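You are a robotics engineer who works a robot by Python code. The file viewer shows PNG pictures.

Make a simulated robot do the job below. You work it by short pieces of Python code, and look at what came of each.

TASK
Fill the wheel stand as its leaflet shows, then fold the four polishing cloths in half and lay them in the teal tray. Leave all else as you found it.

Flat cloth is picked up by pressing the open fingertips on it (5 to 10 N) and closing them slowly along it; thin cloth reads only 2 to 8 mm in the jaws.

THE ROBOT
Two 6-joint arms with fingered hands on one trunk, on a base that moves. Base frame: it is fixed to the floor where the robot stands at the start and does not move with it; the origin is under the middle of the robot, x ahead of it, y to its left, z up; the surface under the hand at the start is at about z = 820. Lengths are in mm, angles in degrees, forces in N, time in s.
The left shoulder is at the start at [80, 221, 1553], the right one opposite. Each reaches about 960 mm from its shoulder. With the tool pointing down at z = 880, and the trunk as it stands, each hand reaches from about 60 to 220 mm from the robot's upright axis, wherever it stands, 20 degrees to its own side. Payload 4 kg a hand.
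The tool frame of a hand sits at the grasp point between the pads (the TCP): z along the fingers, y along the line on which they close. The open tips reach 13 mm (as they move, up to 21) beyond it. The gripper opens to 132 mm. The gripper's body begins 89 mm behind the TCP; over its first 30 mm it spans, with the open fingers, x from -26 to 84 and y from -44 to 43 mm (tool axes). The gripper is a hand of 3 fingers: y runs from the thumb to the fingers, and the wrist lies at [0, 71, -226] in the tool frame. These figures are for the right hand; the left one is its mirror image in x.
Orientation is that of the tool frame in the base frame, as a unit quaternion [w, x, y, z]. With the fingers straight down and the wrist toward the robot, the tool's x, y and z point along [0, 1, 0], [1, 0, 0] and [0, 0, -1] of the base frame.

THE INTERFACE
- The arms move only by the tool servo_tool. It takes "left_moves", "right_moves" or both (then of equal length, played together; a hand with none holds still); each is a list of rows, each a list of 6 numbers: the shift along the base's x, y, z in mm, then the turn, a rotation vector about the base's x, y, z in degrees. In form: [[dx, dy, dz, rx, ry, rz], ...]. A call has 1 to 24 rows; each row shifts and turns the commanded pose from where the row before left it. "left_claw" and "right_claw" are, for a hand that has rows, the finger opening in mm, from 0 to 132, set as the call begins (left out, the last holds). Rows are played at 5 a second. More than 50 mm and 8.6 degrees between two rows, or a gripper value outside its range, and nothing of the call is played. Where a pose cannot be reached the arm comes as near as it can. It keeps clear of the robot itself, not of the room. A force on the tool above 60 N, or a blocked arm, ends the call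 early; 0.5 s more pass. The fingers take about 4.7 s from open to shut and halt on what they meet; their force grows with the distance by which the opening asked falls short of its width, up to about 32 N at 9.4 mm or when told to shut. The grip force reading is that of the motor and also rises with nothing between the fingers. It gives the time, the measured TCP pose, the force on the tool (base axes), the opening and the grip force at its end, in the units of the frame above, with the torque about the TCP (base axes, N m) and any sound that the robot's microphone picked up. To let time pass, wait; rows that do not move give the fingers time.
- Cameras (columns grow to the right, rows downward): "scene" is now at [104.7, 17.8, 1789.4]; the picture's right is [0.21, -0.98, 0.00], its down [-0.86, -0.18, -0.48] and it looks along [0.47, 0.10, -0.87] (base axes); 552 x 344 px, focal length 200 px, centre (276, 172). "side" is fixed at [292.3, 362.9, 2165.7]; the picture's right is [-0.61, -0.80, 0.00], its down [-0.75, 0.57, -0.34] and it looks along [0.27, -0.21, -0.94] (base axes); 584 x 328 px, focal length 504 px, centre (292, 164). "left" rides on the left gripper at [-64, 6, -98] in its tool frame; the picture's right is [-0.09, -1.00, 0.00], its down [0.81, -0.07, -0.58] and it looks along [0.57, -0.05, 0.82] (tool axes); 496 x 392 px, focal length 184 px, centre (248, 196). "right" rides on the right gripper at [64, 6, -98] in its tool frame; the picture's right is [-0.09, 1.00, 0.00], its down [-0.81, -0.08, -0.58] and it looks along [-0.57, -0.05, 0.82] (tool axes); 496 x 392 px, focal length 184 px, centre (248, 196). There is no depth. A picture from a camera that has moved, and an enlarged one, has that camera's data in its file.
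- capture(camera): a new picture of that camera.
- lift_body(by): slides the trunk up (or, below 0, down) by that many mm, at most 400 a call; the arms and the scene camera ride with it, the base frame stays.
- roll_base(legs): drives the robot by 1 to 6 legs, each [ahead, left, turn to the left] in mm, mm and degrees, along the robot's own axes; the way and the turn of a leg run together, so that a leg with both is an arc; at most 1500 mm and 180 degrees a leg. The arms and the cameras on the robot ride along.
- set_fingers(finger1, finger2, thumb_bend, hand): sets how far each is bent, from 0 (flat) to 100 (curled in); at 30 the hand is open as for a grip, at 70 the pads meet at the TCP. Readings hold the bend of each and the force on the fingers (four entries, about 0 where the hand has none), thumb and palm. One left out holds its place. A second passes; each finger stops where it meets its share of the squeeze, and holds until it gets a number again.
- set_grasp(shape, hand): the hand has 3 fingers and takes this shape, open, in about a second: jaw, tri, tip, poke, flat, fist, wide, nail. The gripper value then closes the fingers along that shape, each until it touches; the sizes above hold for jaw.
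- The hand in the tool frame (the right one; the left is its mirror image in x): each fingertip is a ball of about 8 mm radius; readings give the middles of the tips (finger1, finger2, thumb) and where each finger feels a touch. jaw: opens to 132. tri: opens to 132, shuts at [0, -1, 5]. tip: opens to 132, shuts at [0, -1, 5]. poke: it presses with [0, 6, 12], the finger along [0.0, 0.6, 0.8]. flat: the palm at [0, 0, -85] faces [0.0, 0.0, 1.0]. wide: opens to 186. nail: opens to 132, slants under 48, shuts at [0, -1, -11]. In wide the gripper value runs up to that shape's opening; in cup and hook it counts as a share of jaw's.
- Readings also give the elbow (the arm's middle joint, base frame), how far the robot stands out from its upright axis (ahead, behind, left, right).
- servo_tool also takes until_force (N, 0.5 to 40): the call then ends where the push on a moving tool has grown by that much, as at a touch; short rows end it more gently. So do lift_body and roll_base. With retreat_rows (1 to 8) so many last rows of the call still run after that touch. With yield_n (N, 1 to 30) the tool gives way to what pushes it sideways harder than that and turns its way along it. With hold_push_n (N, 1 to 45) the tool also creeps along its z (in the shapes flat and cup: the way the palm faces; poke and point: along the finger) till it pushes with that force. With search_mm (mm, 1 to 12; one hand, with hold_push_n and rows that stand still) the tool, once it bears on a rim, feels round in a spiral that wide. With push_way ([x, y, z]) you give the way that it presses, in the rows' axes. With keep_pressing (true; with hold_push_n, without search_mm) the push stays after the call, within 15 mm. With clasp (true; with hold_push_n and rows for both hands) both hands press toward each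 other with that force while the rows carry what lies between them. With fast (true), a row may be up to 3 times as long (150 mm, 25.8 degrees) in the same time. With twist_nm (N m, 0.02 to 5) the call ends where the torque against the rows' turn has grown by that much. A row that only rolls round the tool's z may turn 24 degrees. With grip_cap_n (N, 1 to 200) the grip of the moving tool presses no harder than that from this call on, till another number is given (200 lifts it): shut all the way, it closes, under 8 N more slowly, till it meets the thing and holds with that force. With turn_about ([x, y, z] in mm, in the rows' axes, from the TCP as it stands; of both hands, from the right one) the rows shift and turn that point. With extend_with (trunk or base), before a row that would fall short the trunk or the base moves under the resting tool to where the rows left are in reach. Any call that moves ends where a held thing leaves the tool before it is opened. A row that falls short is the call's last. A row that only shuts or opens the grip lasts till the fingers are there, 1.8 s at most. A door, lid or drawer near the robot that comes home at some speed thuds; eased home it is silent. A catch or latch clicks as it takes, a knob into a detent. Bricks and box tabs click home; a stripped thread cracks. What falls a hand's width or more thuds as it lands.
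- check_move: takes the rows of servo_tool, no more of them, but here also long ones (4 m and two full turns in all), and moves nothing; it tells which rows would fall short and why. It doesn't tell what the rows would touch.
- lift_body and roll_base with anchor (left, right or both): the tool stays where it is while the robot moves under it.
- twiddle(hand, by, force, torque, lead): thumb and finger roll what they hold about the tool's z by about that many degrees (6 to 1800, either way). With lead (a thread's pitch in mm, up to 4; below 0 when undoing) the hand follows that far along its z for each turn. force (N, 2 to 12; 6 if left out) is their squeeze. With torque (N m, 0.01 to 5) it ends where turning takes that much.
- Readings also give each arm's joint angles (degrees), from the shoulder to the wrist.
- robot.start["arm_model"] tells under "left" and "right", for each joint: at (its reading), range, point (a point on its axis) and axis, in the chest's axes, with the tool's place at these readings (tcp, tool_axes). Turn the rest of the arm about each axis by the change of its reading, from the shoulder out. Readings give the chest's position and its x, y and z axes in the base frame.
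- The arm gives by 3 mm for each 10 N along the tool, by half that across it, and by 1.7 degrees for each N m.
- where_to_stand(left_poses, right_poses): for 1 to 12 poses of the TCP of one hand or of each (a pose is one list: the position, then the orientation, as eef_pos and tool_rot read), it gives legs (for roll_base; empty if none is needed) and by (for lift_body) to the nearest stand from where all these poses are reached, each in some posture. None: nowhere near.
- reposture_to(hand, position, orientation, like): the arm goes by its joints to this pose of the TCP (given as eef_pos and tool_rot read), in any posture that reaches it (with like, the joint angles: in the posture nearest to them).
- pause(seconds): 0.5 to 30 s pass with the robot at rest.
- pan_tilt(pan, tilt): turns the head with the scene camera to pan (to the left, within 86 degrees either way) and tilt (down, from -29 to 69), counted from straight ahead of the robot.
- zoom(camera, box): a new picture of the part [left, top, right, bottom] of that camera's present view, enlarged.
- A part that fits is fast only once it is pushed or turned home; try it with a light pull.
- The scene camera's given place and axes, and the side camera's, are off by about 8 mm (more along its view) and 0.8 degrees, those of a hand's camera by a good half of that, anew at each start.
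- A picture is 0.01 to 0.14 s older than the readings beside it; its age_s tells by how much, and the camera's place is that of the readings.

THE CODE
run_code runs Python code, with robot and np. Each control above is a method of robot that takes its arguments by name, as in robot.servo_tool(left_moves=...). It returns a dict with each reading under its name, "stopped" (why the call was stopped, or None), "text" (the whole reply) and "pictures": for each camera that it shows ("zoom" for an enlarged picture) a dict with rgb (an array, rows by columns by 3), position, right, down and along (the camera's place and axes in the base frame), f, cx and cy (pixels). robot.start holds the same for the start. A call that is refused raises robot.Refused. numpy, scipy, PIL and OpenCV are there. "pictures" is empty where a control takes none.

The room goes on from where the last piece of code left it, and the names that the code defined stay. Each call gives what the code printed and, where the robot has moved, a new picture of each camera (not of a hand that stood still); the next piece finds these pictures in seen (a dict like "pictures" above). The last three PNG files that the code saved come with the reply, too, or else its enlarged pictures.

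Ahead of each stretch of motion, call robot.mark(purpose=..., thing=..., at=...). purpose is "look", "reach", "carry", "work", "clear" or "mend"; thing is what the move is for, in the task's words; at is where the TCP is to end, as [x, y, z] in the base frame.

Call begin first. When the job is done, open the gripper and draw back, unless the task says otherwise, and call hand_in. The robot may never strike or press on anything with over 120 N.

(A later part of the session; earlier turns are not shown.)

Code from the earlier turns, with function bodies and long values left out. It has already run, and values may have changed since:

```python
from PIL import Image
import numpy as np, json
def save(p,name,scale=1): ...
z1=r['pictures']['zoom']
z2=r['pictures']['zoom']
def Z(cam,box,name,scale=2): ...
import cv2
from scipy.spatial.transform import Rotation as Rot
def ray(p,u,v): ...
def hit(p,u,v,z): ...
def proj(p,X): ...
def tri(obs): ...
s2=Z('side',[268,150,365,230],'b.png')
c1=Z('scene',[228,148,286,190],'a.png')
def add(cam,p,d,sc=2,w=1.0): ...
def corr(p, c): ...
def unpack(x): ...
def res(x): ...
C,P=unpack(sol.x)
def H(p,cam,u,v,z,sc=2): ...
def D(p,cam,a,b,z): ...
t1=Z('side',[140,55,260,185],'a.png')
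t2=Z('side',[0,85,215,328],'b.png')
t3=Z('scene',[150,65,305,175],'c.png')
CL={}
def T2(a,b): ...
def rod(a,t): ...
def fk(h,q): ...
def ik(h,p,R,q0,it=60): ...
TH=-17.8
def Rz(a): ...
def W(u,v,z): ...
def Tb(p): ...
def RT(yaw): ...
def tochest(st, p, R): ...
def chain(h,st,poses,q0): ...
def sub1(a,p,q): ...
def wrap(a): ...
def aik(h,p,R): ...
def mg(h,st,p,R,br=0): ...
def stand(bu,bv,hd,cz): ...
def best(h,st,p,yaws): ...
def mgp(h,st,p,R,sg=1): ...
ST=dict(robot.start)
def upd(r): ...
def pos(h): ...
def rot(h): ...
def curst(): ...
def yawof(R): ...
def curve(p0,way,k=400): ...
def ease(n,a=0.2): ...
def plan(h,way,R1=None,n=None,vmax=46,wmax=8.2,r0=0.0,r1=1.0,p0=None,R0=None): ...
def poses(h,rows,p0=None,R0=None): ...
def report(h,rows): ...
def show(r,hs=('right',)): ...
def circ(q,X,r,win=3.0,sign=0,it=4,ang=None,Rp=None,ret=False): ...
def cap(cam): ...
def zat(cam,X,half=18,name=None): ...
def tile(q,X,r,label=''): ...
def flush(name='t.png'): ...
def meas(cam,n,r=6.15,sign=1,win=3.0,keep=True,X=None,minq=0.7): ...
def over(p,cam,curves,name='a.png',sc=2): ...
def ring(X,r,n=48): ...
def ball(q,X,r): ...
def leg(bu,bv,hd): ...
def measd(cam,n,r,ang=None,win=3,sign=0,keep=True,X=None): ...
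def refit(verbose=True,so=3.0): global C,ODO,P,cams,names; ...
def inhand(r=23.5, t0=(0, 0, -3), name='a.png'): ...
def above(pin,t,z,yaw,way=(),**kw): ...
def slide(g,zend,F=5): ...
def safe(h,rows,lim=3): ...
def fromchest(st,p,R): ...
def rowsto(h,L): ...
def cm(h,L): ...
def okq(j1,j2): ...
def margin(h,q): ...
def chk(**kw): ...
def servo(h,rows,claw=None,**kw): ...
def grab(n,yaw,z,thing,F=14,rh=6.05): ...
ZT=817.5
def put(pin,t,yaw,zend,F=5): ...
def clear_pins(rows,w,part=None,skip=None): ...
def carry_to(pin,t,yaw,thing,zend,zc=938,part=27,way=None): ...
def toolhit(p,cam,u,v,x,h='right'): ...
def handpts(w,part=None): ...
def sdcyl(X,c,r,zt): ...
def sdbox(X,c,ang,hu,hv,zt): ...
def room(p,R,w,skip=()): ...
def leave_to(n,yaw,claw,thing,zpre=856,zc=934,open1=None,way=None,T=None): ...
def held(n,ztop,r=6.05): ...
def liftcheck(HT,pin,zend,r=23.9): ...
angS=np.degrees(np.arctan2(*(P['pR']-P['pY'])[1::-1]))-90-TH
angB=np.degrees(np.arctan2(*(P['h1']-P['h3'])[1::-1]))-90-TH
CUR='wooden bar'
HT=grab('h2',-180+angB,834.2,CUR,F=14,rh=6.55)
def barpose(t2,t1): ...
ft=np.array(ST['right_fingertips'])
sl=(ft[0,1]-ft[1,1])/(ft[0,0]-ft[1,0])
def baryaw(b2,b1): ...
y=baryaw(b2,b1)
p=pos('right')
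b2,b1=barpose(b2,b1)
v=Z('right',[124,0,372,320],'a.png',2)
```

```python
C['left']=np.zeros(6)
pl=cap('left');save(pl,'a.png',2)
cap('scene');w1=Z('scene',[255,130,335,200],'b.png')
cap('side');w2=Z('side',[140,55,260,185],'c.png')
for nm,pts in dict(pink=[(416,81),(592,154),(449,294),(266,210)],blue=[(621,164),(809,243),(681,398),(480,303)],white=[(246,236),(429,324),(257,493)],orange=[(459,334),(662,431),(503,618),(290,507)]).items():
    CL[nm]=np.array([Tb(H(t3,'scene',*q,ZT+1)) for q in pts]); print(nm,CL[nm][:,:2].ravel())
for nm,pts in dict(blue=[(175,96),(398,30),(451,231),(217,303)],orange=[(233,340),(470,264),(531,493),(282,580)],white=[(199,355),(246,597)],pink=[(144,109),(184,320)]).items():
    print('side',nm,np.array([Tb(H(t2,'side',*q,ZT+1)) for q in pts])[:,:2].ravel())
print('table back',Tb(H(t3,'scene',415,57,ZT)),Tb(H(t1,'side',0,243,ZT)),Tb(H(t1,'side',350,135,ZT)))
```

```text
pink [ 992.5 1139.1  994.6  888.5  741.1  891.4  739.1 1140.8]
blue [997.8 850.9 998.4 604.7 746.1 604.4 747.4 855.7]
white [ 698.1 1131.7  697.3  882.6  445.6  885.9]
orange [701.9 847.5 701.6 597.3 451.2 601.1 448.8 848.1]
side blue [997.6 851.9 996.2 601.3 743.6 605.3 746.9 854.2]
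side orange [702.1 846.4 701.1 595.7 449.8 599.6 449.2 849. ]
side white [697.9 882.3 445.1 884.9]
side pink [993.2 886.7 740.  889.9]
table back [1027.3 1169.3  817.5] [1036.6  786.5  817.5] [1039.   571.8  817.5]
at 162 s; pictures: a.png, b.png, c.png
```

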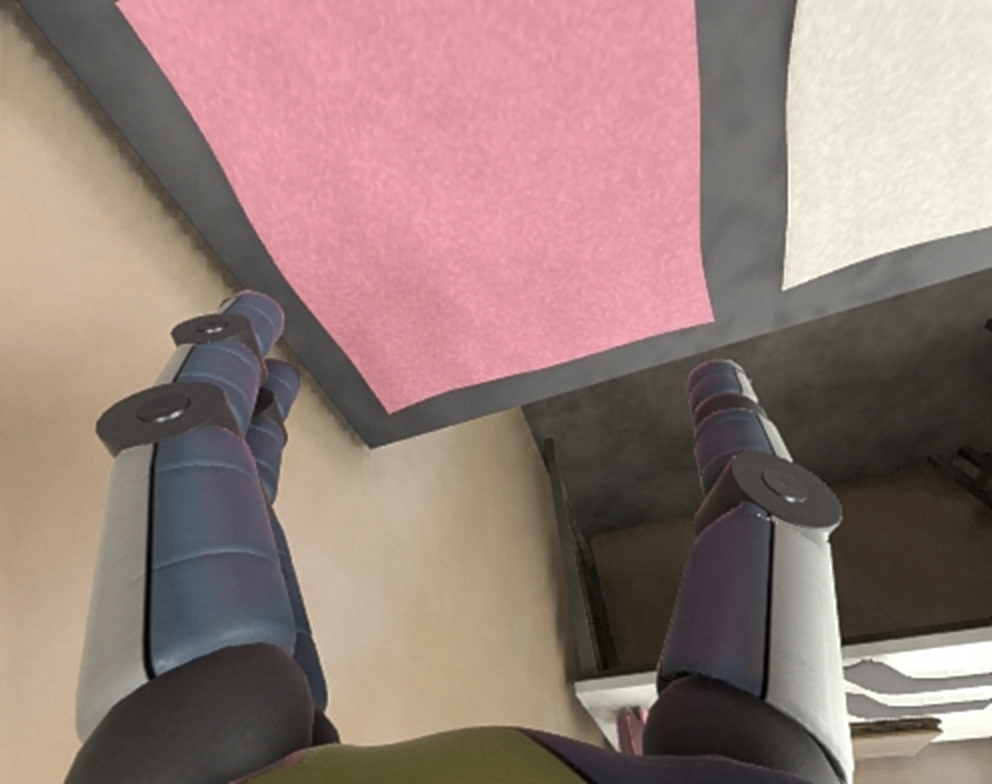

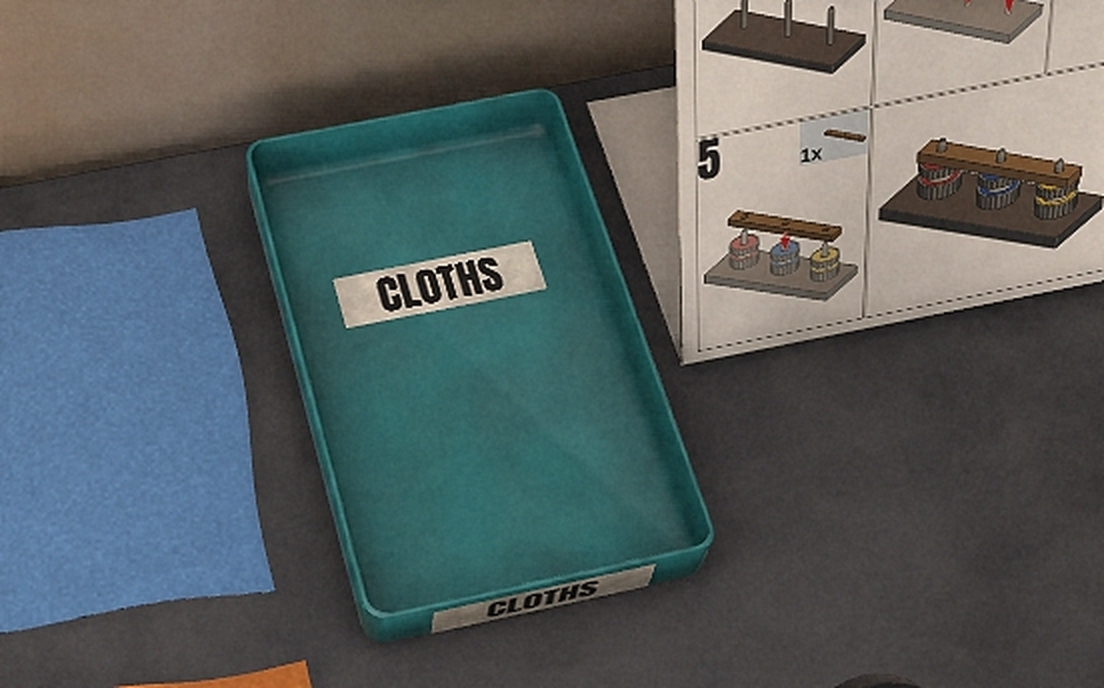

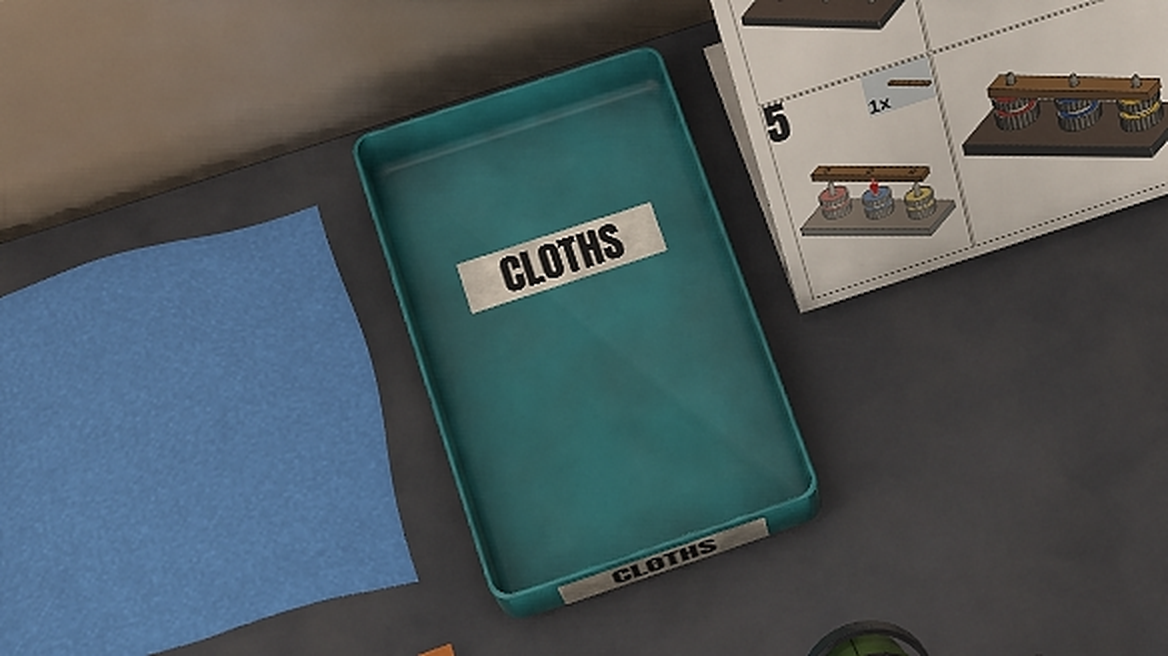

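```python
print('wall foot',Tb(hit(pl,522/2,407/2,0)),Tb(hit(pl,543/2,452/2,0)))
for uv in [(388,414),(713,320),(783,289),(371,447)]: print('left cam',Tb(hit(pl,uv[0]/2,uv[1]/2,ZT+1)))
def T3(*o): return Tb(tri([(corr(p,C[c]),u/2,v/2) for p,c,u,v in o]))
print('rim far-left',T3((w1,'scene',252,146),(w2,'side',358,138),(t3,'scene',842,224)))
print('rim near-left',T3((w1,'scene',370,611),(w2,'side',500,595),(t3,'scene',693,418)))
print('rim near-right',T3((w1,'scene',710,542),(w2,'side',812,491),(t3,'scene',863,493)))
print('rim far-right',T3((w1,'scene',553,91),(w2,'side',655,50)))
print('label',T3((w1,'scene',333,280),(w2,'side',457,264),(t3,'scene',833,306)),T3((w1,'scene',547,288),(w2,'side',667,249),(t3,'scene',922,372)))
for uv in [(262,230),(350,560),(590,190),(700,490),(400,112),(540,583)]: print('rim',Tb(H(w1,'scene',*uv,858)))
print('leaflet',T3((w1,'scene',682,365),(w2,'side',802,312)),T3((w1,'scene',586,102),(w2,'side',704,48)), Tb(tri([(corr(z1,C['side']),62,64),(corr(z2,C['scene']),146,24)])))
w3=Z('scene',[385,130,470,290],'a.png')
w4=Z('side',[370,0,584,130],'b.png')
```

```text
wall foot [1019.1 1781.5    0. ] [1004.7 2024.1    0. ]
left cam [ 993.2 1137.4  818.5]
left cam [ 738.4 1137.1  818.5]
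left cam [ 694.3 1128.9  818.5]
left cam [1025.4 1165.6  818.5]
rim far-left [1005.6  565.1  859.1]
rim near-left [707.5 560.9 853.3]
rim near-right [709.3 378.1 854.5]
rim far-right [1009.5  382.   857.2]
label [928.4 533.2 822.9] [899.1 412.1 819. ]
rim [947.2 570.8 858. ]
rim [735.8 566.  858. ]
rim [935.3 380.2 858. ]
rim [736.5 375.6 858. ]
rim [1012.5  474.9  858. ]
rim [702.4 472.8 858. ]
leaflet [834.7 348.6 815.8] [1027.6  351.4  815.5] [ 982.   351.8 1082.8]
at 162 s; pictures: a.png, b.png
```

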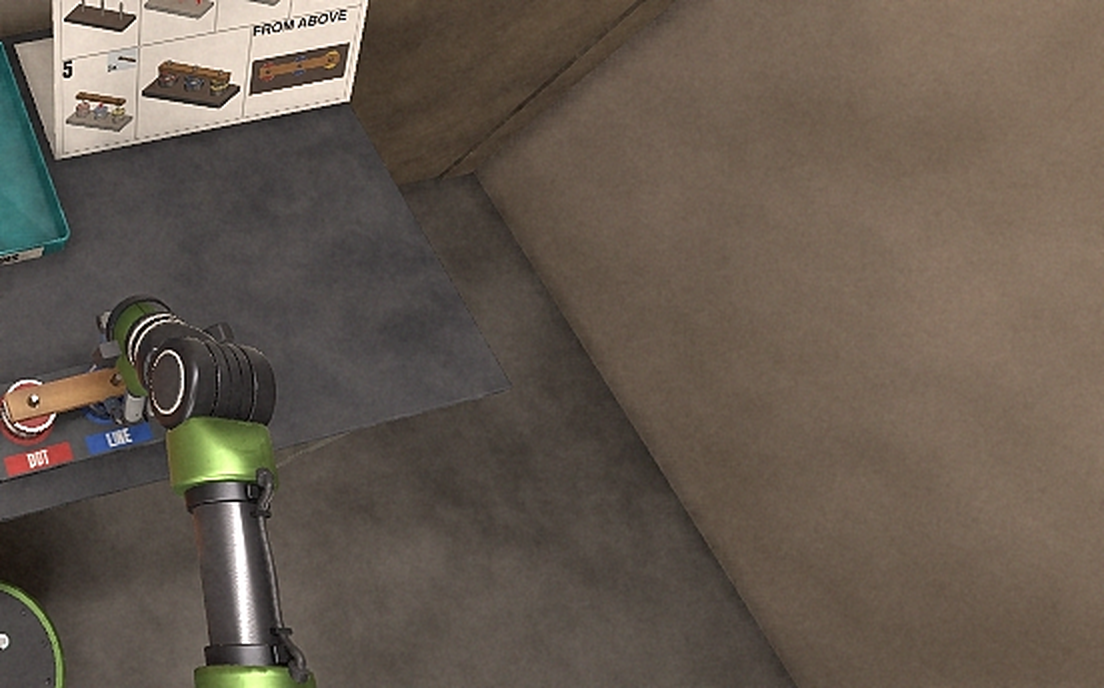

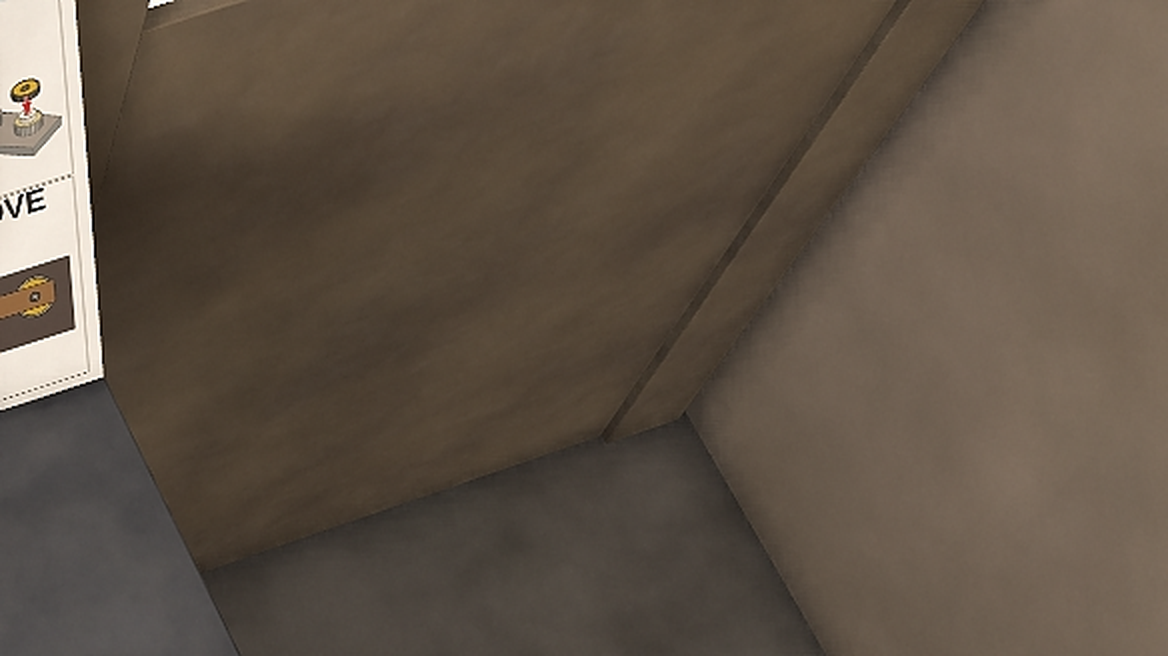

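```python
print(Tb(H(w4,'side',205,570,0)),Tb(H(w4,'side',600,437,0)),Tb(H(w4,'side',684,412,0)),Tb(H(w3,'scene',402,184,0)),Tb(H(w3,'scene',472,171,0)))
print(T3((w4,'side',684,412),(w3,'scene',472,171)))
# camera housing in the start pictures
R0=Rot.from_quat([0.707,0.707,0,0]).as_matrix();p0=np.array(robot.start['right_eef_pos'])
for a,b in [((525,160),(931,137)),((553,199),(979,190)),((560,118),(985,83))]:
    X=tri([(corr(s2,C['side']),a[0]/2,a[1]/2),(corr(c1,C['scene']),b[0]/2,b[1]/2)]);print(R0.T@(X-p0))
for z in (-100,-115,-130): print([R0.T@(H(c1,'scene',*uv,p0[2]-z)-p0) for uv in [(931,137),(995,65)]],R0.T@(H(s2,'side',523,160,p0[2]-z)-p0))
```

```text
[1019.6 -387.6    0. ] [1024.3 -806.9    0. ] [1022.  -896.7    0. ] [1023.7 -712.1    0. ] [1020.8 -897.     0. ]
[1020.5 -895.2    2.3]
[  82.8   14.9 -101. ]
[ 73.   11.  -77.6]
[  71.9   13.7 -128.7]
[array([  85.6,   12.1, -100. ]), array([  73.3,   38.4, -100. ])] [  79.7   18.5 -100. ]
[array([  84.3,    2.3, -115. ]), array([  72.2,   28.1, -115. ])] [  83.5   14.5 -115. ]
[array([  82.9,   -7.4, -130. ]), array([  71.1,   17.9, -130. ])] [  87.3   10.5 -130. ]
at 162 s; pictures: none, as the robot has not moved
```

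```python
PICK=dict(blue=(785,940,728),orange=(490,648,723),pink=(778,933,1015),white=(485,643,1009))
def both(st,un,uf,v,z):
    a=mgp('right',st,W(un,v,z),RT(-90),1);b=mgp('left',st,W(uf,v,z),RT(90),-1);return min(a,b)
def pickm(st,n): un,uf,v=PICK[n];return min(both(st,un,uf,v,z) for z in (833,955))
def traym(st): return min(both(st,776,934,v,z) for v,z in ((640,955),(520,950),(430,836),(450,930)))
def okbase(bu,bv,hd):
    Y=Rz(-hd)@(np.array([465,1110,0])-[bu,bv,0]);Y2=Rz(-hd)@(np.array([600,1110,0])-[bu,bv,0])
    sd=lambda Y:np.hypot(max(0,abs(Y[0])-150),max(0,abs(Y[1])-150))-105
    return min(sd(Y),sd(Y2))>50
import itertools
R_={}
for hd,bu,bv,cz in itertools.product((0,-12,-25),(150,200,250,300,340),(500,560,620,680,740,800,860,920),(1520,1480,1440,1400)):
    if not okbase(bu,bv,hd): continue
    st=stand(bu,bv,hd,cz)
    R_[(hd,bu,bv,cz)]=dict(tray=traym(st) if bv<700 else -99,**{n:(pickm(st,n) if abs(PICK[n][2]-bv)<320 else -99) for n in PICK})
def top(keys,k=5):
    L=sorted(R_.items(),key=lambda kv:-min(kv[1][a] for a in keys))[:k];print(keys)
    for s,d in L: print('  ',s,{a:round(b) for a,b in d.items()})
top(['tray']);top(['tray','blue']);top(['tray','blue','orange']);top(['pink']);top(['white']);top(['orange'])
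```

```text
['tray']
   (0, 200, 500, 1400) {'tray': -50, 'blue': -50, 'orange': -50, 'pink': -99, 'white': -99}
   (0, 250, 500, 1480) {'tray': -50, 'blue': -50, 'orange': -50, 'pink': -99, 'white': -99}
   (0, 250, 500, 1440) {'tray': -50, 'blue': -50, 'orange': -50, 'pink': -99, 'white': -99}
   (0, 250, 500, 1400) {'tray': -50, 'blue': -50, 'orange': -50, 'pink': -99, 'white': -99}
   (0, 250, 560, 1440) {'tray': -50, 'blue': -50, 'orange': -50, 'pink': -99, 'white': -99}
['tray', 'blue']
   (0, 200, 500, 1400) {'tray': -50, 'blue': -50, 'orange': -50, 'pink': -99, 'white': -99}
   (0, 250, 500, 1480) {'tray': -50, 'blue': -50, 'orange': -50, 'pink': -99, 'white': -99}
   (0, 250, 500, 1440) {'tray': -50, 'blue': -50, 'orange': -50, 'pink': -99, 'white': -99}
   (0, 250, 500, 1400) {'tray': -50, 'blue': -50, 'orange': -50, 'pink': -99, 'white': -99}
   (0, 250, 560, 1440) {'tray': -50, 'blue': -50, 'orange': -50, 'pink': -99, 'white': -99}
['tray', 'blue', 'orange']
   (0, 200, 500, 1400) {'tray': -50, 'blue': -50, 'orange': -50, 'pink': -99, 'white': -99}
   (0, 250, 500, 1480) {'tray': -50, 'blue': -50, 'orange': -50, 'pink': -99, 'white': -99}
   (0, 250, 500, 1440) {'tray': -50, 'blue': -50, 'orange': -50, 'pink': -99, 'white': -99}
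   (0, 250, 500, 1400) {'tray': -50, 'blue': -50, 'orange': -50, 'pink': -99, 'white': -99}
   (0, 250, 560, 1440) {'tray': -50, 'blue': -50, 'orange': -50, 'pink': -99, 'white': -99}
['pink']
   (0, 200, 740, 1440) {'tray': -99, 'blue': -57, 'orange': -50, 'pink': -50, 'white': -50}
   (0, 200, 740, 1400) {'tray': -99, 'blue': -50, 'orange': -50, 'pink': -50, 'white': -50}
   (0, 200, 800, 1440) {'tray': -99, 'blue': -72, 'orange': -50, 'pink': -50, 'white': -50}
   (0, 200, 800, 1400) {'tray': -99, 'blue': -54, 'orange': -50, 'pink': -50, 'white': -50}
   (0, 250, 740, 1520) {'tray': -99, 'blue': -60, 'orange': -50, 'pink': -50, 'white': -50}
['white']
   (0, 150, 740, 1520) {'tray': -99, 'blue': -140, 'orange': -50, 'pink': -128, 'white': -50}
   (0, 150, 740, 1480) {'tray': -99, 'blue': -119, 'orange': -50, 'pink': -107, 'white': -50}
   (0, 150, 740, 1440) {'tray': -99, 'blue': -100, 'orange': -50, 'pink': -87, 'white': -50}
   (0, 150, 740, 1400) {'tray': -99, 'blue': -82, 'orange': -50, 'pink': -69, 'white': -50}
   (0, 150, 800, 1520) {'tray': -99, 'blue': -154, 'orange': -50, 'pink': -122, 'white': -50}
['orange']
   (0, 150, 500, 1520) {'tray': -147, 'blue': -128, 'orange': -50, 'pink': -99, 'white': -99}
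   (0, 150, 500, 1480) {'tray': -126, 'blue': -107, 'orange': -50, 'pink': -99, 'white': -99}
   (0, 150, 500, 1440) {'tray': -107, 'blue': -88, 'orange': -50, 'pink': -99, 'white': -99}
   (0, 150, 500, 1400) {'tray': -90, 'blue': -70, 'orange': -50, 'pink': -99, 'white': -99}
   (0, 150, 560, 1520) {'tray': -164, 'blue': -125, 'orange': -50, 'pink': -99, 'white': -99}
at 162 s; pictures: none, as the robot has not moved
```

```python
def both(st,un,uf,v,z):
    a=mgp('right',st,W(un,v,z),RT(-90),1);b=mgp('left',st,W(uf,v,z),RT(90),1);return min(a,b)
R_={}
for hd,bu,bv,cz in itertools.product((0,-12,-25),(150,200,250,300,340,380),(500,560,620,680,740,800,860,920),(1553,1520,1480,1440,1400)):
    if not okbase(bu,bv,hd): continue
    st=stand(bu,bv,hd,cz)
    R_[(hd,bu,bv,cz)]=dict(tray=traym(st) if bv<700 else -99,**{n:(pickm(st,n) if abs(PICK[n][2]-bv)<320 else -99) for n in PICK})
top(['tray']);top(['tray','blue']);top(['tray','blue','orange']);top(['pink']);top(['white']);top(['orange'])
```

```text
['tray']
   (-12, 380, 560, 1553) {'tray': 25, 'blue': 18, 'orange': -12, 'pink': -99, 'white': -99}
   (-25, 340, 620, 1553) {'tray': 24, 'blue': -10, 'orange': -13, 'pink': -99, 'white': -99}
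   (-25, 300, 560, 1553) {'tray': 23, 'blue': -60, 'orange': -4, 'pink': -99, 'white': -99}
   (0, 380, 500, 1553) {'tray': 23, 'blue': 17, 'orange': -3, 'pink': -99, 'white': -99}
   (-25, 380, 620, 1553) {'tray': 23, 'blue': 19, 'orange': -19, 'pink': -99, 'white': -99}
['tray', 'blue']
   (-25, 380, 620, 1553) {'tray': 23, 'blue': 19, 'orange': -19, 'pink': -99, 'white': -99}
   (-25, 380, 680, 1553) {'tray': 18, 'blue': 24, 'orange': 14, 'pink': -99, 'white': -99}
   (-12, 380, 620, 1520) {'tray': 18, 'blue': 19, 'orange': 9, 'pink': -99, 'white': -99}
   (-12, 380, 560, 1553) {'tray': 25, 'blue': 18, 'orange': -12, 'pink': -99, 'white': -99}
   (0, 380, 500, 1553) {'tray': 23, 'blue': 17, 'orange': -3, 'pink': -99, 'white': -99}
['tray', 'blue', 'orange']
   (-25, 380, 680, 1553) {'tray': 18, 'blue': 24, 'orange': 14, 'pink': -99, 'white': -99}
   (-25, 380, 680, 1520) {'tray': 14, 'blue': 20, 'orange': 14, 'pink': -99, 'white': -99}
   (-12, 380, 620, 1520) {'tray': 18, 'blue': 19, 'orange': 9, 'pink': -99, 'white': -99}
   (-12, 380, 620, 1480) {'tray': 13, 'blue': 14, 'orange': 8, 'pink': -99, 'white': -99}
   (-25, 380, 680, 1480) {'tray': 9, 'blue': 15, 'orange': 7, 'pink': -99, 'white': -99}
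['pink']
   (0, 340, 800, 1553) {'tray': -99, 'blue': -30, 'orange': 19, 'pink': 20, 'white': 2}
   (0, 380, 800, 1553) {'tray': -99, 'blue': -3, 'orange': 18, 'pink': 18, 'white': -4}
   (0, 340, 800, 1520) {'tray': -99, 'blue': -8, 'orange': 13, 'pink': 16, 'white': 2}
   (0, 250, 800, 1440) {'tray': -99, 'blue': -31, 'orange': 6, 'pink': 15, 'white': -1}
   (0, 300, 800, 1480) {'tray': -99, 'blue': -14, 'orange': 8, 'pink': 14, 'white': 3}
['white']
   (0, 150, 920, 1553) {'tray': -99, 'blue': -209, 'orange': -14, 'pink': -139, 'white': 26}
   (-12, 150, 920, 1553) {'tray': -99, 'blue': -167, 'orange': 16, 'pink': -103, 'white': 23}
   (0, 150, 920, 1520) {'tray': -99, 'blue': -192, 'orange': 7, 'pink': -121, 'white': 22}
   (0, 150, 860, 1553) {'tray': -99, 'blue': -188, 'orange': 14, 'pink': -138, 'white': 21}
   (-12, 150, 920, 1520) {'tray': -99, 'blue': -149, 'orange': 11, 'pink': -83, 'white': 20}
['orange']
   (0, 150, 740, 1553) {'tray': -99, 'blue': -158, 'orange': 35, 'pink': -147, 'white': 11}
   (-12, 200, 800, 1553) {'tray': -99, 'blue': -93, 'orange': 32, 'pink': -106, 'white': 11}
   (0, 200, 740, 1553) {'tray': -99, 'blue': -119, 'orange': 31, 'pink': -107, 'white': 8}
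   (0, 150, 740, 1520) {'tray': -99, 'blue': -140, 'orange': 31, 'pink': -128, 'white': 6}
   (0, 150, 680, 1553) {'tray': -226, 'blue': -149, 'orange': 30, 'pink': -99, 'white': -99}
at 162 s; pictures: none, as the robot has not moved
```

```python
def RY(h,yaw): return RT(yaw)
def path_rows(h,way,yaws,n,p0=None,y0=None,tilt=None):
    # way: base points; yaws: list of (fraction, yaw)
    p0=pos(h) if p0 is None else p0
    c=curve(p0,way);L=np.r_[0,np.cumsum(np.linalg.norm(np.diff(c,axis=0),axis=1))]
    s=ease(n);pp=np.stack([np.interp(s*L[-1],L,c[:,i]) for i in range(3)],1)
    R0=rot(h);ya=np.array(yaws,float);ys=np.interp(s,ya[:,0],ya[:,1])
    e0=Rot.from_matrix(R0@RT(ys[0]).T).as_rotvec()
    Rs=[Rot.from_rotvec(e0*(1-f)).as_matrix()@RT(y) for f,y in zip(s,ys)]
    dr=[np.degrees(Rot.from_matrix(b@a.T).as_rotvec()) for a,b in zip(Rs,Rs[1:])]
    return np.c_[np.diff(pp,axis=0),np.array(dr)]
for bu,bv in ((360,670),(370,670),(370,680),(380,670),(380,680)):
    st=stand(bu,bv,-25,1553);print(bu,bv,round(traym(st)),round(pickm(st,'blue')),round(pickm(st,'orange')))
SC=(375,675,-25)
def before(Xt,S):
    # where a table point (u,v,z) must be now, so that it is there after the drive to S
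    x,y,h0=ST['robot x, y, heading'];rel=Rz(-S[2])@(np.array(Xt,float)-[S[0],S[1],0]);return Rz(h0)@rel+[x,y,0]
def dyaw(S): return ST['robot x, y, heading'][2]-TH-S[2]
tr=before((785,728,870),SC);tl=before((940,728,870),SC);print(Tb(tr),Tb(tl),Tb(pos('left')),yawof(rot('left')),dyaw(SC))
pr=pos('right')
n=20
RR=path_rows('right',[np.r_[pr[:2],925],W(535,420,942),W(590,600,932),tr],[(0,-178.8),(0.1,-178.8),(1,-90+dyaw(SC))],n)
RL=path_rows('left',[W(880,985,890),W(880,880,872),tl],[(0,-24.3),(0.12,-22),(1,90+dyaw(SC))],n)
report('right',RR);report('left',RL);print(np.abs(RL[:,3:]).max(),np.abs(RR[:,3:]).max(),clear_pins(RR,50))
print(robot.check_move(right_moves=RR.tolist(),left_moves=RL.tolist())['text'])
```

```text
360 670 16 24 5
370 670 19 24 7
370 680 18 25 11
380 670 19 24 9
380 680 18 24 14
[627.7 748.2 870. ] [782.7 750.7 870. ] [ 868.3 1048.   958.6] -24.403086722769476 0.9000000000000021
right 20 rows; margins [13, 12, 9, 12, 14, 17, 19, 22, 25, 29, 32, 36, 40, 44, 49, 51, 52, 52, 52, 52] end q [-52.   18.4  58.4  40.2 -62.8 102.6]
left 20 rows; margins [3, 4, 7, 10, -2, -8, -11, -12, -10, -6, 18, 15, 15, 17, 19, 23, 27, 31, 31, 30] end q [ 19.    4.1  77.4  40.5 -79.8  89.2]
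pin clearance 17.1
7.3665227165546945 5.717014820598736 17.062401042245806
left hand would fall short: row 6, 7 (row 6: the arm is stretched; short by 11.0 mm and 4.0 degrees; another posture of the arm reaches the last pose; with extend_with the robot looks for a place from which the rows are in reach)
left fingertips at the last pose, as now bent (base frame): [[1006.0, 543.0, 866.0], [983.0, 550.0, 866.0], [951.0, 404.0, 868.0]]
right fingertips at the last pose, as now bent (base frame): [[831.0, 496.0, 864.0], [808.0, 503.0, 864.0], [832.0, 540.0, 866.0]]
at 162 s; pictures: scene, side
```

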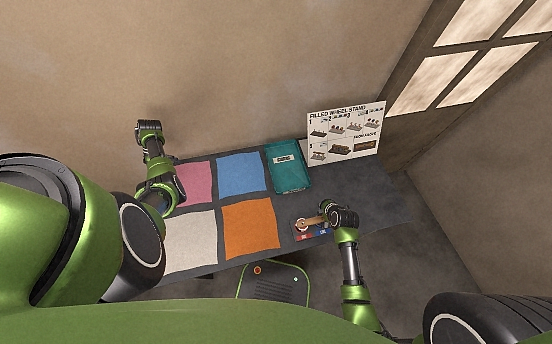

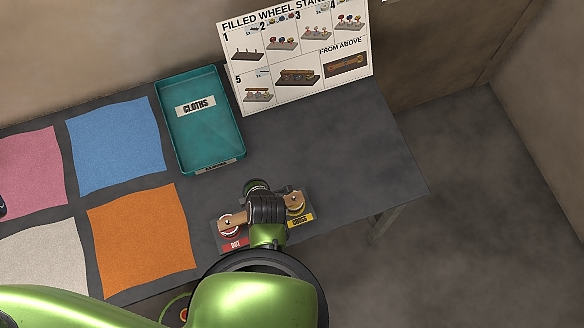

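```python
SC=(375,680,-25)
tr=before((785,728,868),SC);tl=before((940,728,868),SC)
best_=[]
for u1 in (835,845,855,865):
  for u2 in (820,835,850,865):
    RL=path_rows('left',[W(u1,985,885),W(u2,880,868),tl],[(0,-24.3),(0.12,-22),(1,90+dyaw(SC))],n)
    ms=[mg('left',curst(),p,R)[0] for p,R in poses('left',RL)];best_.append((min(ms[2:]),min(ms),u1,u2))
best_.sort(reverse=True);print(best_[:3]);_,_,u1,u2=best_[0]
RL=path_rows('left',[W(u1,985,885),W(u2,880,868),tl],[(0,-24.3),(0.12,-22),(1,90+dyaw(SC))],n)
RR=path_rows('right',[np.r_[pr[:2],925],W(535,420,942),W(590,600,932),tr],[(0,-178.8),(0.1,-178.8),(1,-90+dyaw(SC))],n)
report('left',RL);chk(right=RR,left=RL)
def servo2(RR,RL,claw=None,**kw):
    a=dict(right_moves=np.round(np.array(RR,float),3).tolist(),left_moves=np.round(np.array(RL,float),3).tolist())
    if claw is not None: a['right_claw']=a['left_claw']=float(claw)
    r=upd(robot.servo_tool(**a,**kw));show(r,('right','left'))
    for l in r['text'].split('\n'):
        if 'out of reach' in l or 'sound' in l or 'heard' in l: print('!!',l)
    return r
robot.mark(purpose='clear',thing='wooden bar',at=[*pr[:2].tolist(),925])
servo('right',[[0]*6],claw=50)
robot.mark(purpose='reach',thing='blue polishing cloth',at=W(785,728,835).tolist())
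r=servo2(RR,RL,claw=50)
cap('scene');zat('scene',P['pB'],130,'a.png');
```

```text
[(np.float64(6.3881214590782776), np.float64(2.4948213095802885), 865, 835), (np.float64(6.297708287601111), np.float64(2.4716430204223485), 865, 850), (np.float64(5.520588196193771), np.float64(2.3380882182433), 855, 835)]
left 20 rows; margins [2, 4, 6, 8, 11, 13, 12, 10, 8, 7, 7, 8, 10, 13, 17, 22, 27, 31, 30, 30] end q [ 18.3   4.3  76.8  40.6 -79.   89.5]
right t 163.8 stop None pos [615.  213.4 897.8] tab [520.3 391.2 897.8] yaw 181.2 zax [0.001, -0.004, -1.0] F [0.0, 0.9, 0.2] w 49.5 grip 0.0
right t 169.1 stop None pos [824.3 515.7 867.1] tab [627.2 743.  867.1] yaw -89.2 zax [-0.001, 0.004, -1.0] F [-1.0, -1.0, 0.7] w 49.6 grip 0.1
left t 169.1 stop None pos [971.9 470.9 868.7] tab [781.4 745.5 868.7] yaw 90.9 zax [-0.002, 0.0, -1.0] F [-0.1, -0.4, 0.2] w 49.4 grip 0.0
at 169 s; pictures: scene, right, left, side, a.png
```

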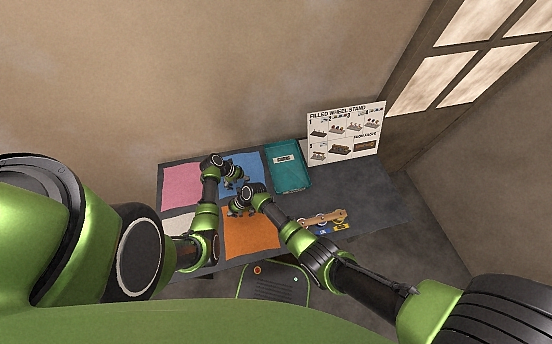

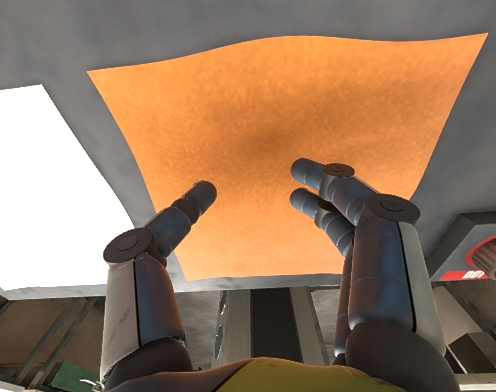

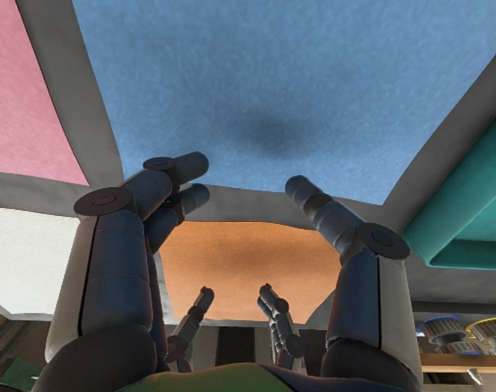

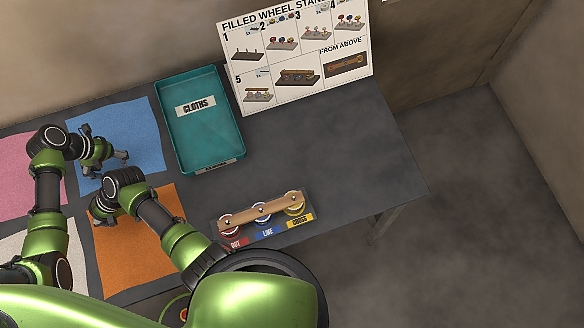

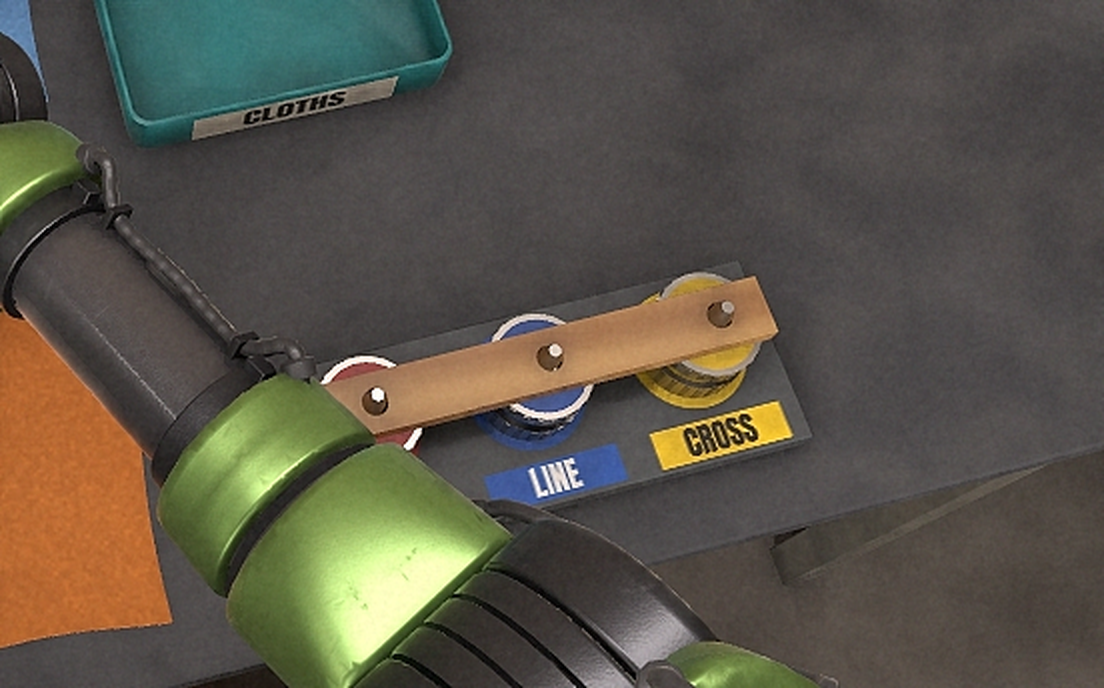

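```python
r=upd(robot.roll_base(legs=[leg(370,680,-25)]));show(r,('right','left'));print(ST['robot x, y, heading'],Tb([*ST['robot x, y, heading'][:2],0]),ST['chest position'])
def outline(p,cam,color,z=ZT+1):
    im=np.asarray(p['rgb']).astype(np.uint8);hsv=cv2.cvtColor(im,cv2.COLOR_RGB2HSV).astype(int);Hh,S,V=hsv[...,0],hsv[...,1],hsv[...,2]
    m=dict(blue=(abs(Hh-106)<8)&(S>70)&(V>110),orange=(abs(Hh-12)<7)&(S>150)&(V>120),pink=((Hh>160)|(Hh<2))&(S>60)&(V>130),white=(S<50)&(V>160))[color]
    return m
def ortho(p,cam,u0,u1,v0,v1,z=ZT+1,s=2.0):
    # top view in table axes: up = +u, left = +v
    q=corr(p,C[cam]);U,V=np.meshgrid(np.arange(u1,u0,-1/s),np.arange(v1,v0,-1/s),indexing='ij')
    X=np.stack([U,V,0*U+z],-1)@Rz(TH).T;uv=proj(q,X);w=(X-q['position'])@q['along'];uv[w<1]=-10
    im=cv2.remap(np.ascontiguousarray(p['rgb']).astype(np.uint8),(uv[...,0]-.5).astype(np.float32),(uv[...,1]-.5).astype(np.float32),cv2.INTER_CUBIC)
    for u in range(int(np.ceil(u0/50))*50,int(u1),50):
        y=int((u1-u)*s);cv2.line(im,(0,y),(10,y),(255,255,0),1);cv2.putText(im,str(u),(12,y+4),0,0.4,(255,255,0),1)
        for v in range(int(np.ceil(v0/50))*50,int(v1),50): cv2.drawMarker(im,(int((v1-v)*s),y),(255,255,0),cv2.MARKER_CROSS,5,1)
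    for v in range(int(np.ceil(v0/50))*50,int(v1),50):
        x=int((v1-v)*s);cv2.line(im,(x,0),(x,10),(255,255,0),1);cv2.putText(im,str(v),(x-12,22),0,0.4,(255,255,0),1)
    return im
Image.fromarray(ortho(t3,'scene',420,1050,350,1180,s=1.5)).save('a.png')
```

```text
right t 171.1 stop None pos [969.2 449.3 866.6] tab [785.5 724.1 866.6] yaw -90.1 zax [-0.003, 0.005, -1.0] F [0.4, -0.4, 1.0] w 49.6 grip 0.0
left t 171.1 stop None pos [1115.7  402.2  868.5] tab [939.3 724.  868.5] yaw 89.9 zax [-0.004, 0.001, -1.0] F [-0.6, -0.1, -0.4] w 49.4 grip 0.0
[564.0, 529.0, -42.9] [375.3 676.1   0. ] [570.7, 528.6, 1553.1]
at 171 s; pictures: scene, right, left, side, a.png
```

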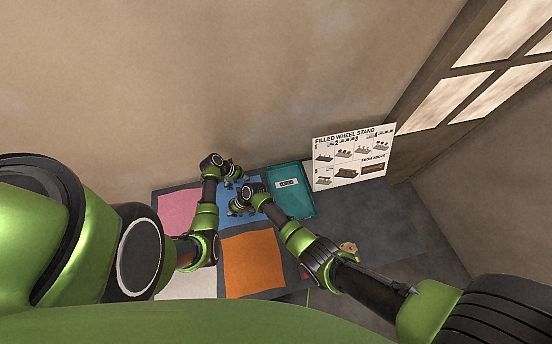

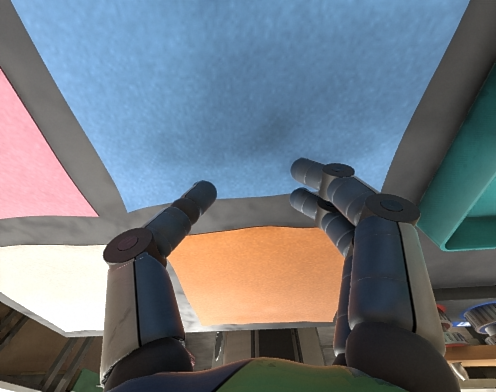

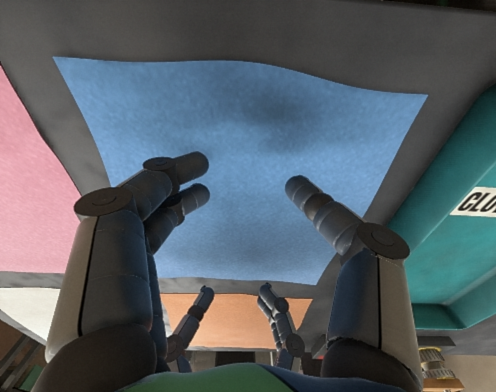

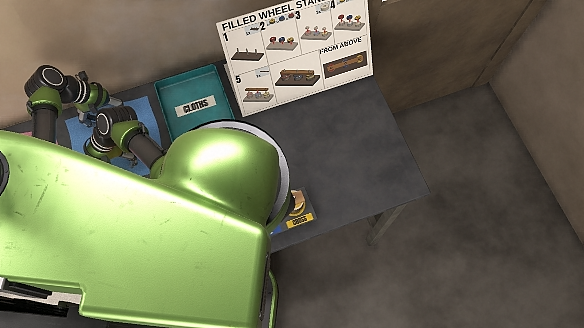

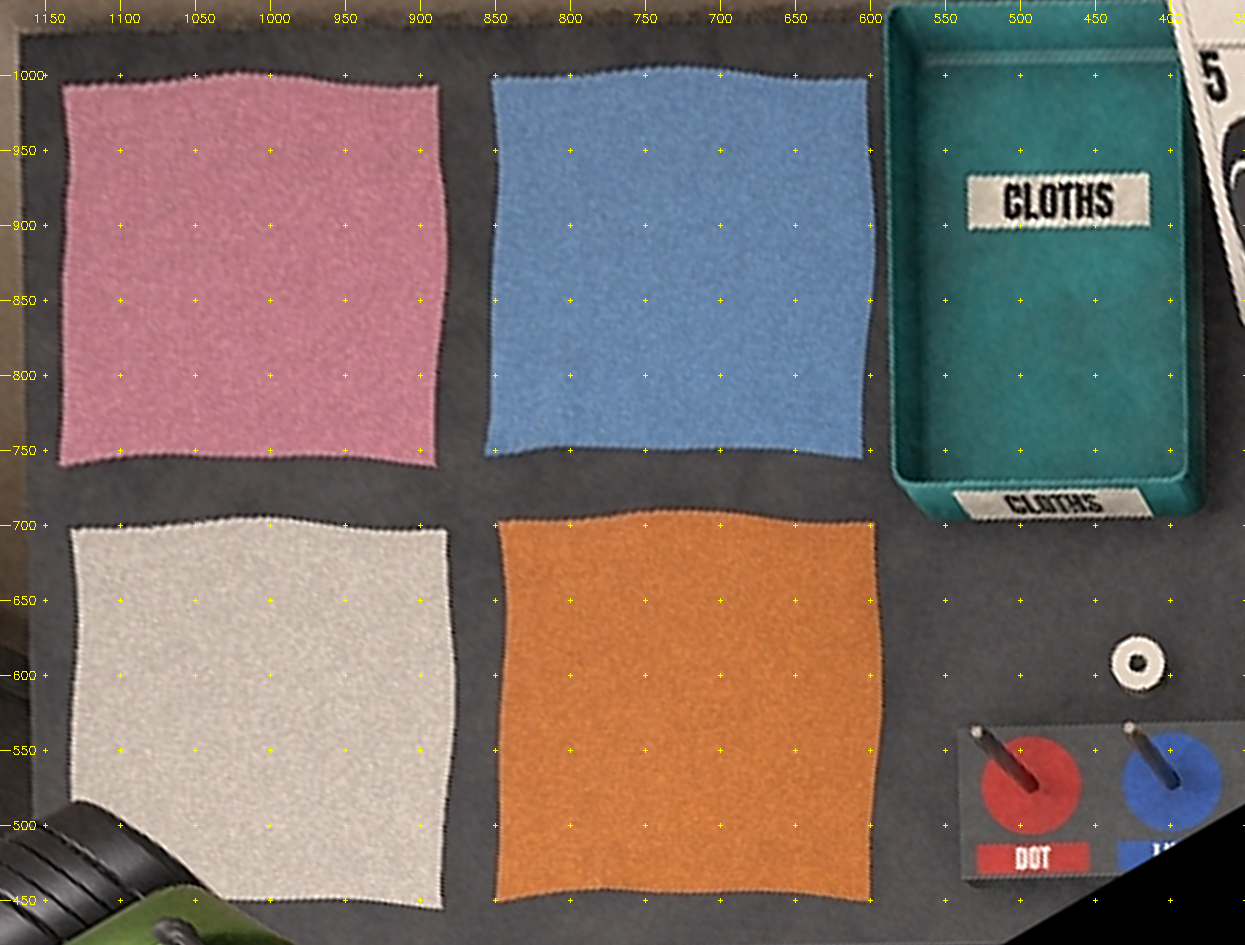

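```python
pl=seen['left'];print([Tb(hit(pl,u,v,ZT)) for u,v in ((480,11),(420,3),(53,57),(427,95))])
def goto2(tr,tl,n=None,wr=(),wl=(),yr=-90,yl=90,vmax=20):
    a=plan('right',list(wr)+[tr],RT(yr),vmax=vmax);b=plan('left',list(wl)+[tl],RT(yl),vmax=vmax)
    n=n or max(len(a),len(b))
    return plan('right',list(wr)+[tr],RT(yr),n=n),plan('left',list(wl)+[tl],RT(yl),n=n)
RR,RL=goto2(W(790,729,838.5),W(941,724.5,838.5),vmax=12);chk(right=RR,left=RL)
robot.mark(purpose='reach',thing='blue polishing cloth',at=W(790,729,835).tolist())
r=servo2(RR,RL)
Z0=lambda n:np.zeros((n,6))
r=servo2(Z0(4),Z0(4),hold_push_n=7)
print(r['text'])
```

```text
[array([1042.3,  598.4,  817.5]), array([1042.2,  635.1,  817.5]), array([996.7, 856.1, 817.5]), array([998.9, 600.9, 817.5])]
right t 172.3 stop None pos [973.2 453.2 839.8] tab [788.1 729.  839.8] yaw -90.1 zax [0.002, -0.0, -1.0] F [0.8, -0.2, 1.6] w 49.6 grip 0.0
left t 172.3 stop None pos [1116.5  403.1  839.2] tab [939.8 725.1 839.2] yaw 89.9 zax [-0.002, 0.0, -1.0] F [-0.7, 0.3, -0.3] w 49.4 grip 0.1
right t 173.6 stop None pos [973.1 453.1 835.6] tab [788.  728.9 835.6] yaw -90.1 zax [0.004, -0.003, -1.0] F [0.1, -0.7, 3.7] w 49.8 grip 0.0
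left t 173.6 stop None pos [1116.   402.7  834.7] tab [939.5 724.6 834.7] yaw 90.0 zax [0.0, 0.002, -1.0] F [-1.7, 0.5, 10.3] w 50.1 grip 0.0
time_s: 173.6
left_eef_pos: [1116.0, 402.7, 834.7]
left_tool_rot: [0.0, 0.155, 0.988, 0.001]
left_contact_force: [-1.7, 0.5, 10.3]
left_mean force: [-0.61, 0.13, 4.36]
left_wrist_torque: [0.14, 0.0, 0.0]
left_width: 50.1
left_finger_force: 0.0
left_shape: jaw
left_bend: [55.0, 55.0, 55.0]
left_finger forces: [0.0, 0.0, 0.0, 0.0, 0.0, 0.1]
left_fingertips: [[-11.7, 33.4, 4.8], [11.8, 33.2, 4.1], [0.2, -34.0, 3.5]]
left_joint angles: [18.3, 6.2, 0.0, 69.1, 41.4, -74.4, 85.6]
left_elbow: [845.0, 604.0, 1185.0]
right_eef_pos: [973.1, 453.1, 835.6]
right_tool_rot: [0.001, 0.988, -0.156, 0.002]
right_contact_force: [0.1, -0.7, 3.7]
right_mean force: [0.7, -0.47, 1.72]
right_wrist_torque: [-0.06, 0.11, 0.03]
right_width: 49.8
right_finger_force: 0.0
right_shape: jaw
right_bend: [55.0, 54.0, 55.0]
right_finger forces: [0.0, 0.1, 0.1, 0.0, 0.1, 0.0]
right_fingertips: [[12.8, 33.2, 4.2], [-12.3, 34.5, 5.1], [0.1, -34.4, 3.8]]
right_joint angles: [-51.7, 22.3, 0.0, 46.4, 43.2, -56.8, 95.9]
right_elbow: [648.0, 341.0, 1221.0]
left joints allow a turn about the tool's z of: [160.0, -70.0]
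right joints allow a turn about the tool's z of: [50.0, -30.0]
trunk travel left (down, up): [-806.0, 34.0]
robot x, y, heading: [563.8, 529.1, -42.9]
stands out: [570.0, 290.0, 410.0, 320.0]
chest position: [566.4, 530.0, 1553.3]
chest axes: [[0.7305, -0.6829, -0.0008], [0.6829, 0.7305, -0.0006], [0.001, -0.0002, 1.0]]
head pan, tilt: [12.1, 60.8]
at 174 s; pictures: scene, right, left, side
```

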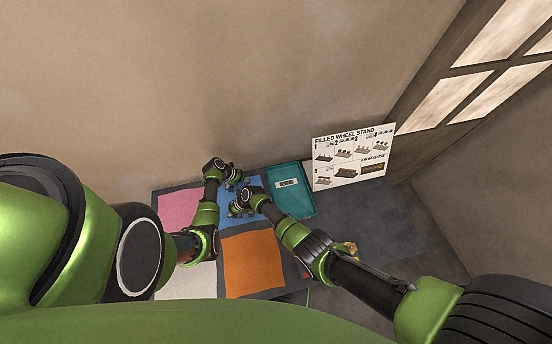

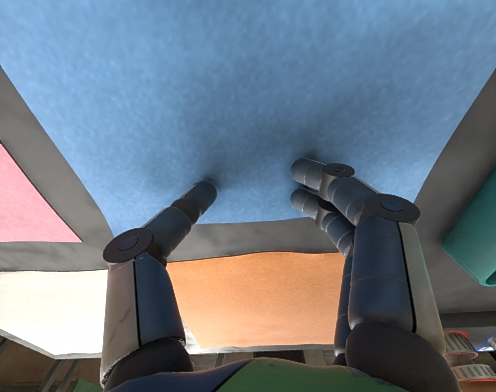

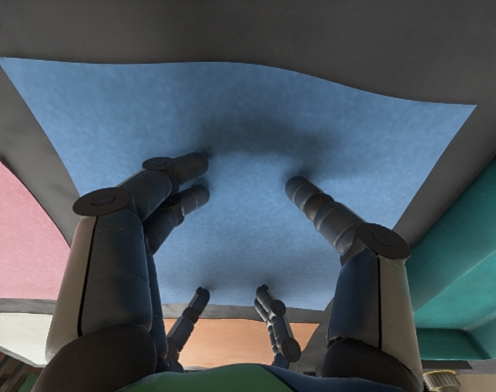

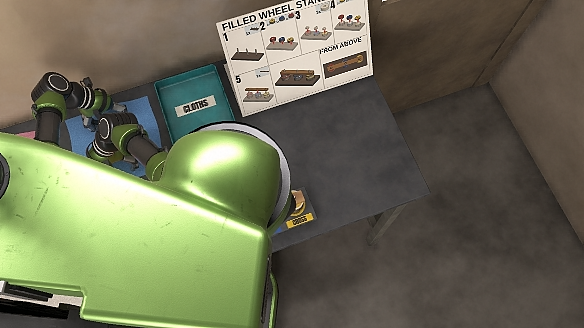

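```python
robot.mark(purpose='work',thing='blue polishing cloth',at=W(790,729,835).tolist())
r=servo2(Z0(3),Z0(3),hold_push_n=7)
r=servo2(Z0(6),Z0(6),claw=0,hold_push_n=7,grip_cap_n=20)
for h in ('right','left'): print(ST[h+'_finger forces'],ST[h+'_fingertips'],ST.get(h+'_touch'))
Z('right',[150,110,360,280],'a.png',1.5);Z('left',[150,110,360,330],'b.png',1.5);
```

```text
right t 174.6 stop None pos [973.1 453.  835.2] tab [788.  728.8 835.2] yaw -90.1 zax [0.001, -0.004, -1.0] F [-0.8, -1.8, 6.4] w 50.0 grip 0.0
left t 174.6 stop None pos [1116.   402.8  834.7] tab [939.4 724.7 834.7] yaw 90.0 zax [-0.001, 0.004, -1.0] F [-0.9, 0.1, 7.5] w 50.5 grip 0.0
right t 179.1 stop None pos [973.8 453.2 834. ] tab [788.6 729.2 834. ] yaw -90.1 zax [0.001, -0.004, -1.0] F [-0.2, -0.5, 5.8] w 8.9 grip 20.5
left t 179.1 stop None pos [1115.8  402.9  832.4] tab [939.2 724.7 832.4] yaw 89.9 zax [-0.002, 0.0, -1.0] F [-1.7, 1.1, 6.9] w 12.1 grip 19.8
[0.0, 0.1, 0.1, 0.0, 0.1, 0.0] [[11.5, 20.5, 4.3], [-12.1, 20.9, 3.6], [0.3, 8.3, -1.5]] [[11.1, 15.3, 5.3], [-12.8, 15.8, 5.4], [-0.1, -15.6, 3.1]]
[0.1, 0.1, 0.0, 0.0, 0.1, 0.0] [[-12.3, 10.5, 2.4], [12.5, 8.9, 3.4], [0.3, -4.5, -0.8]] None
at 179 s; pictures: scene, right, left, side, a.png, b.png
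```

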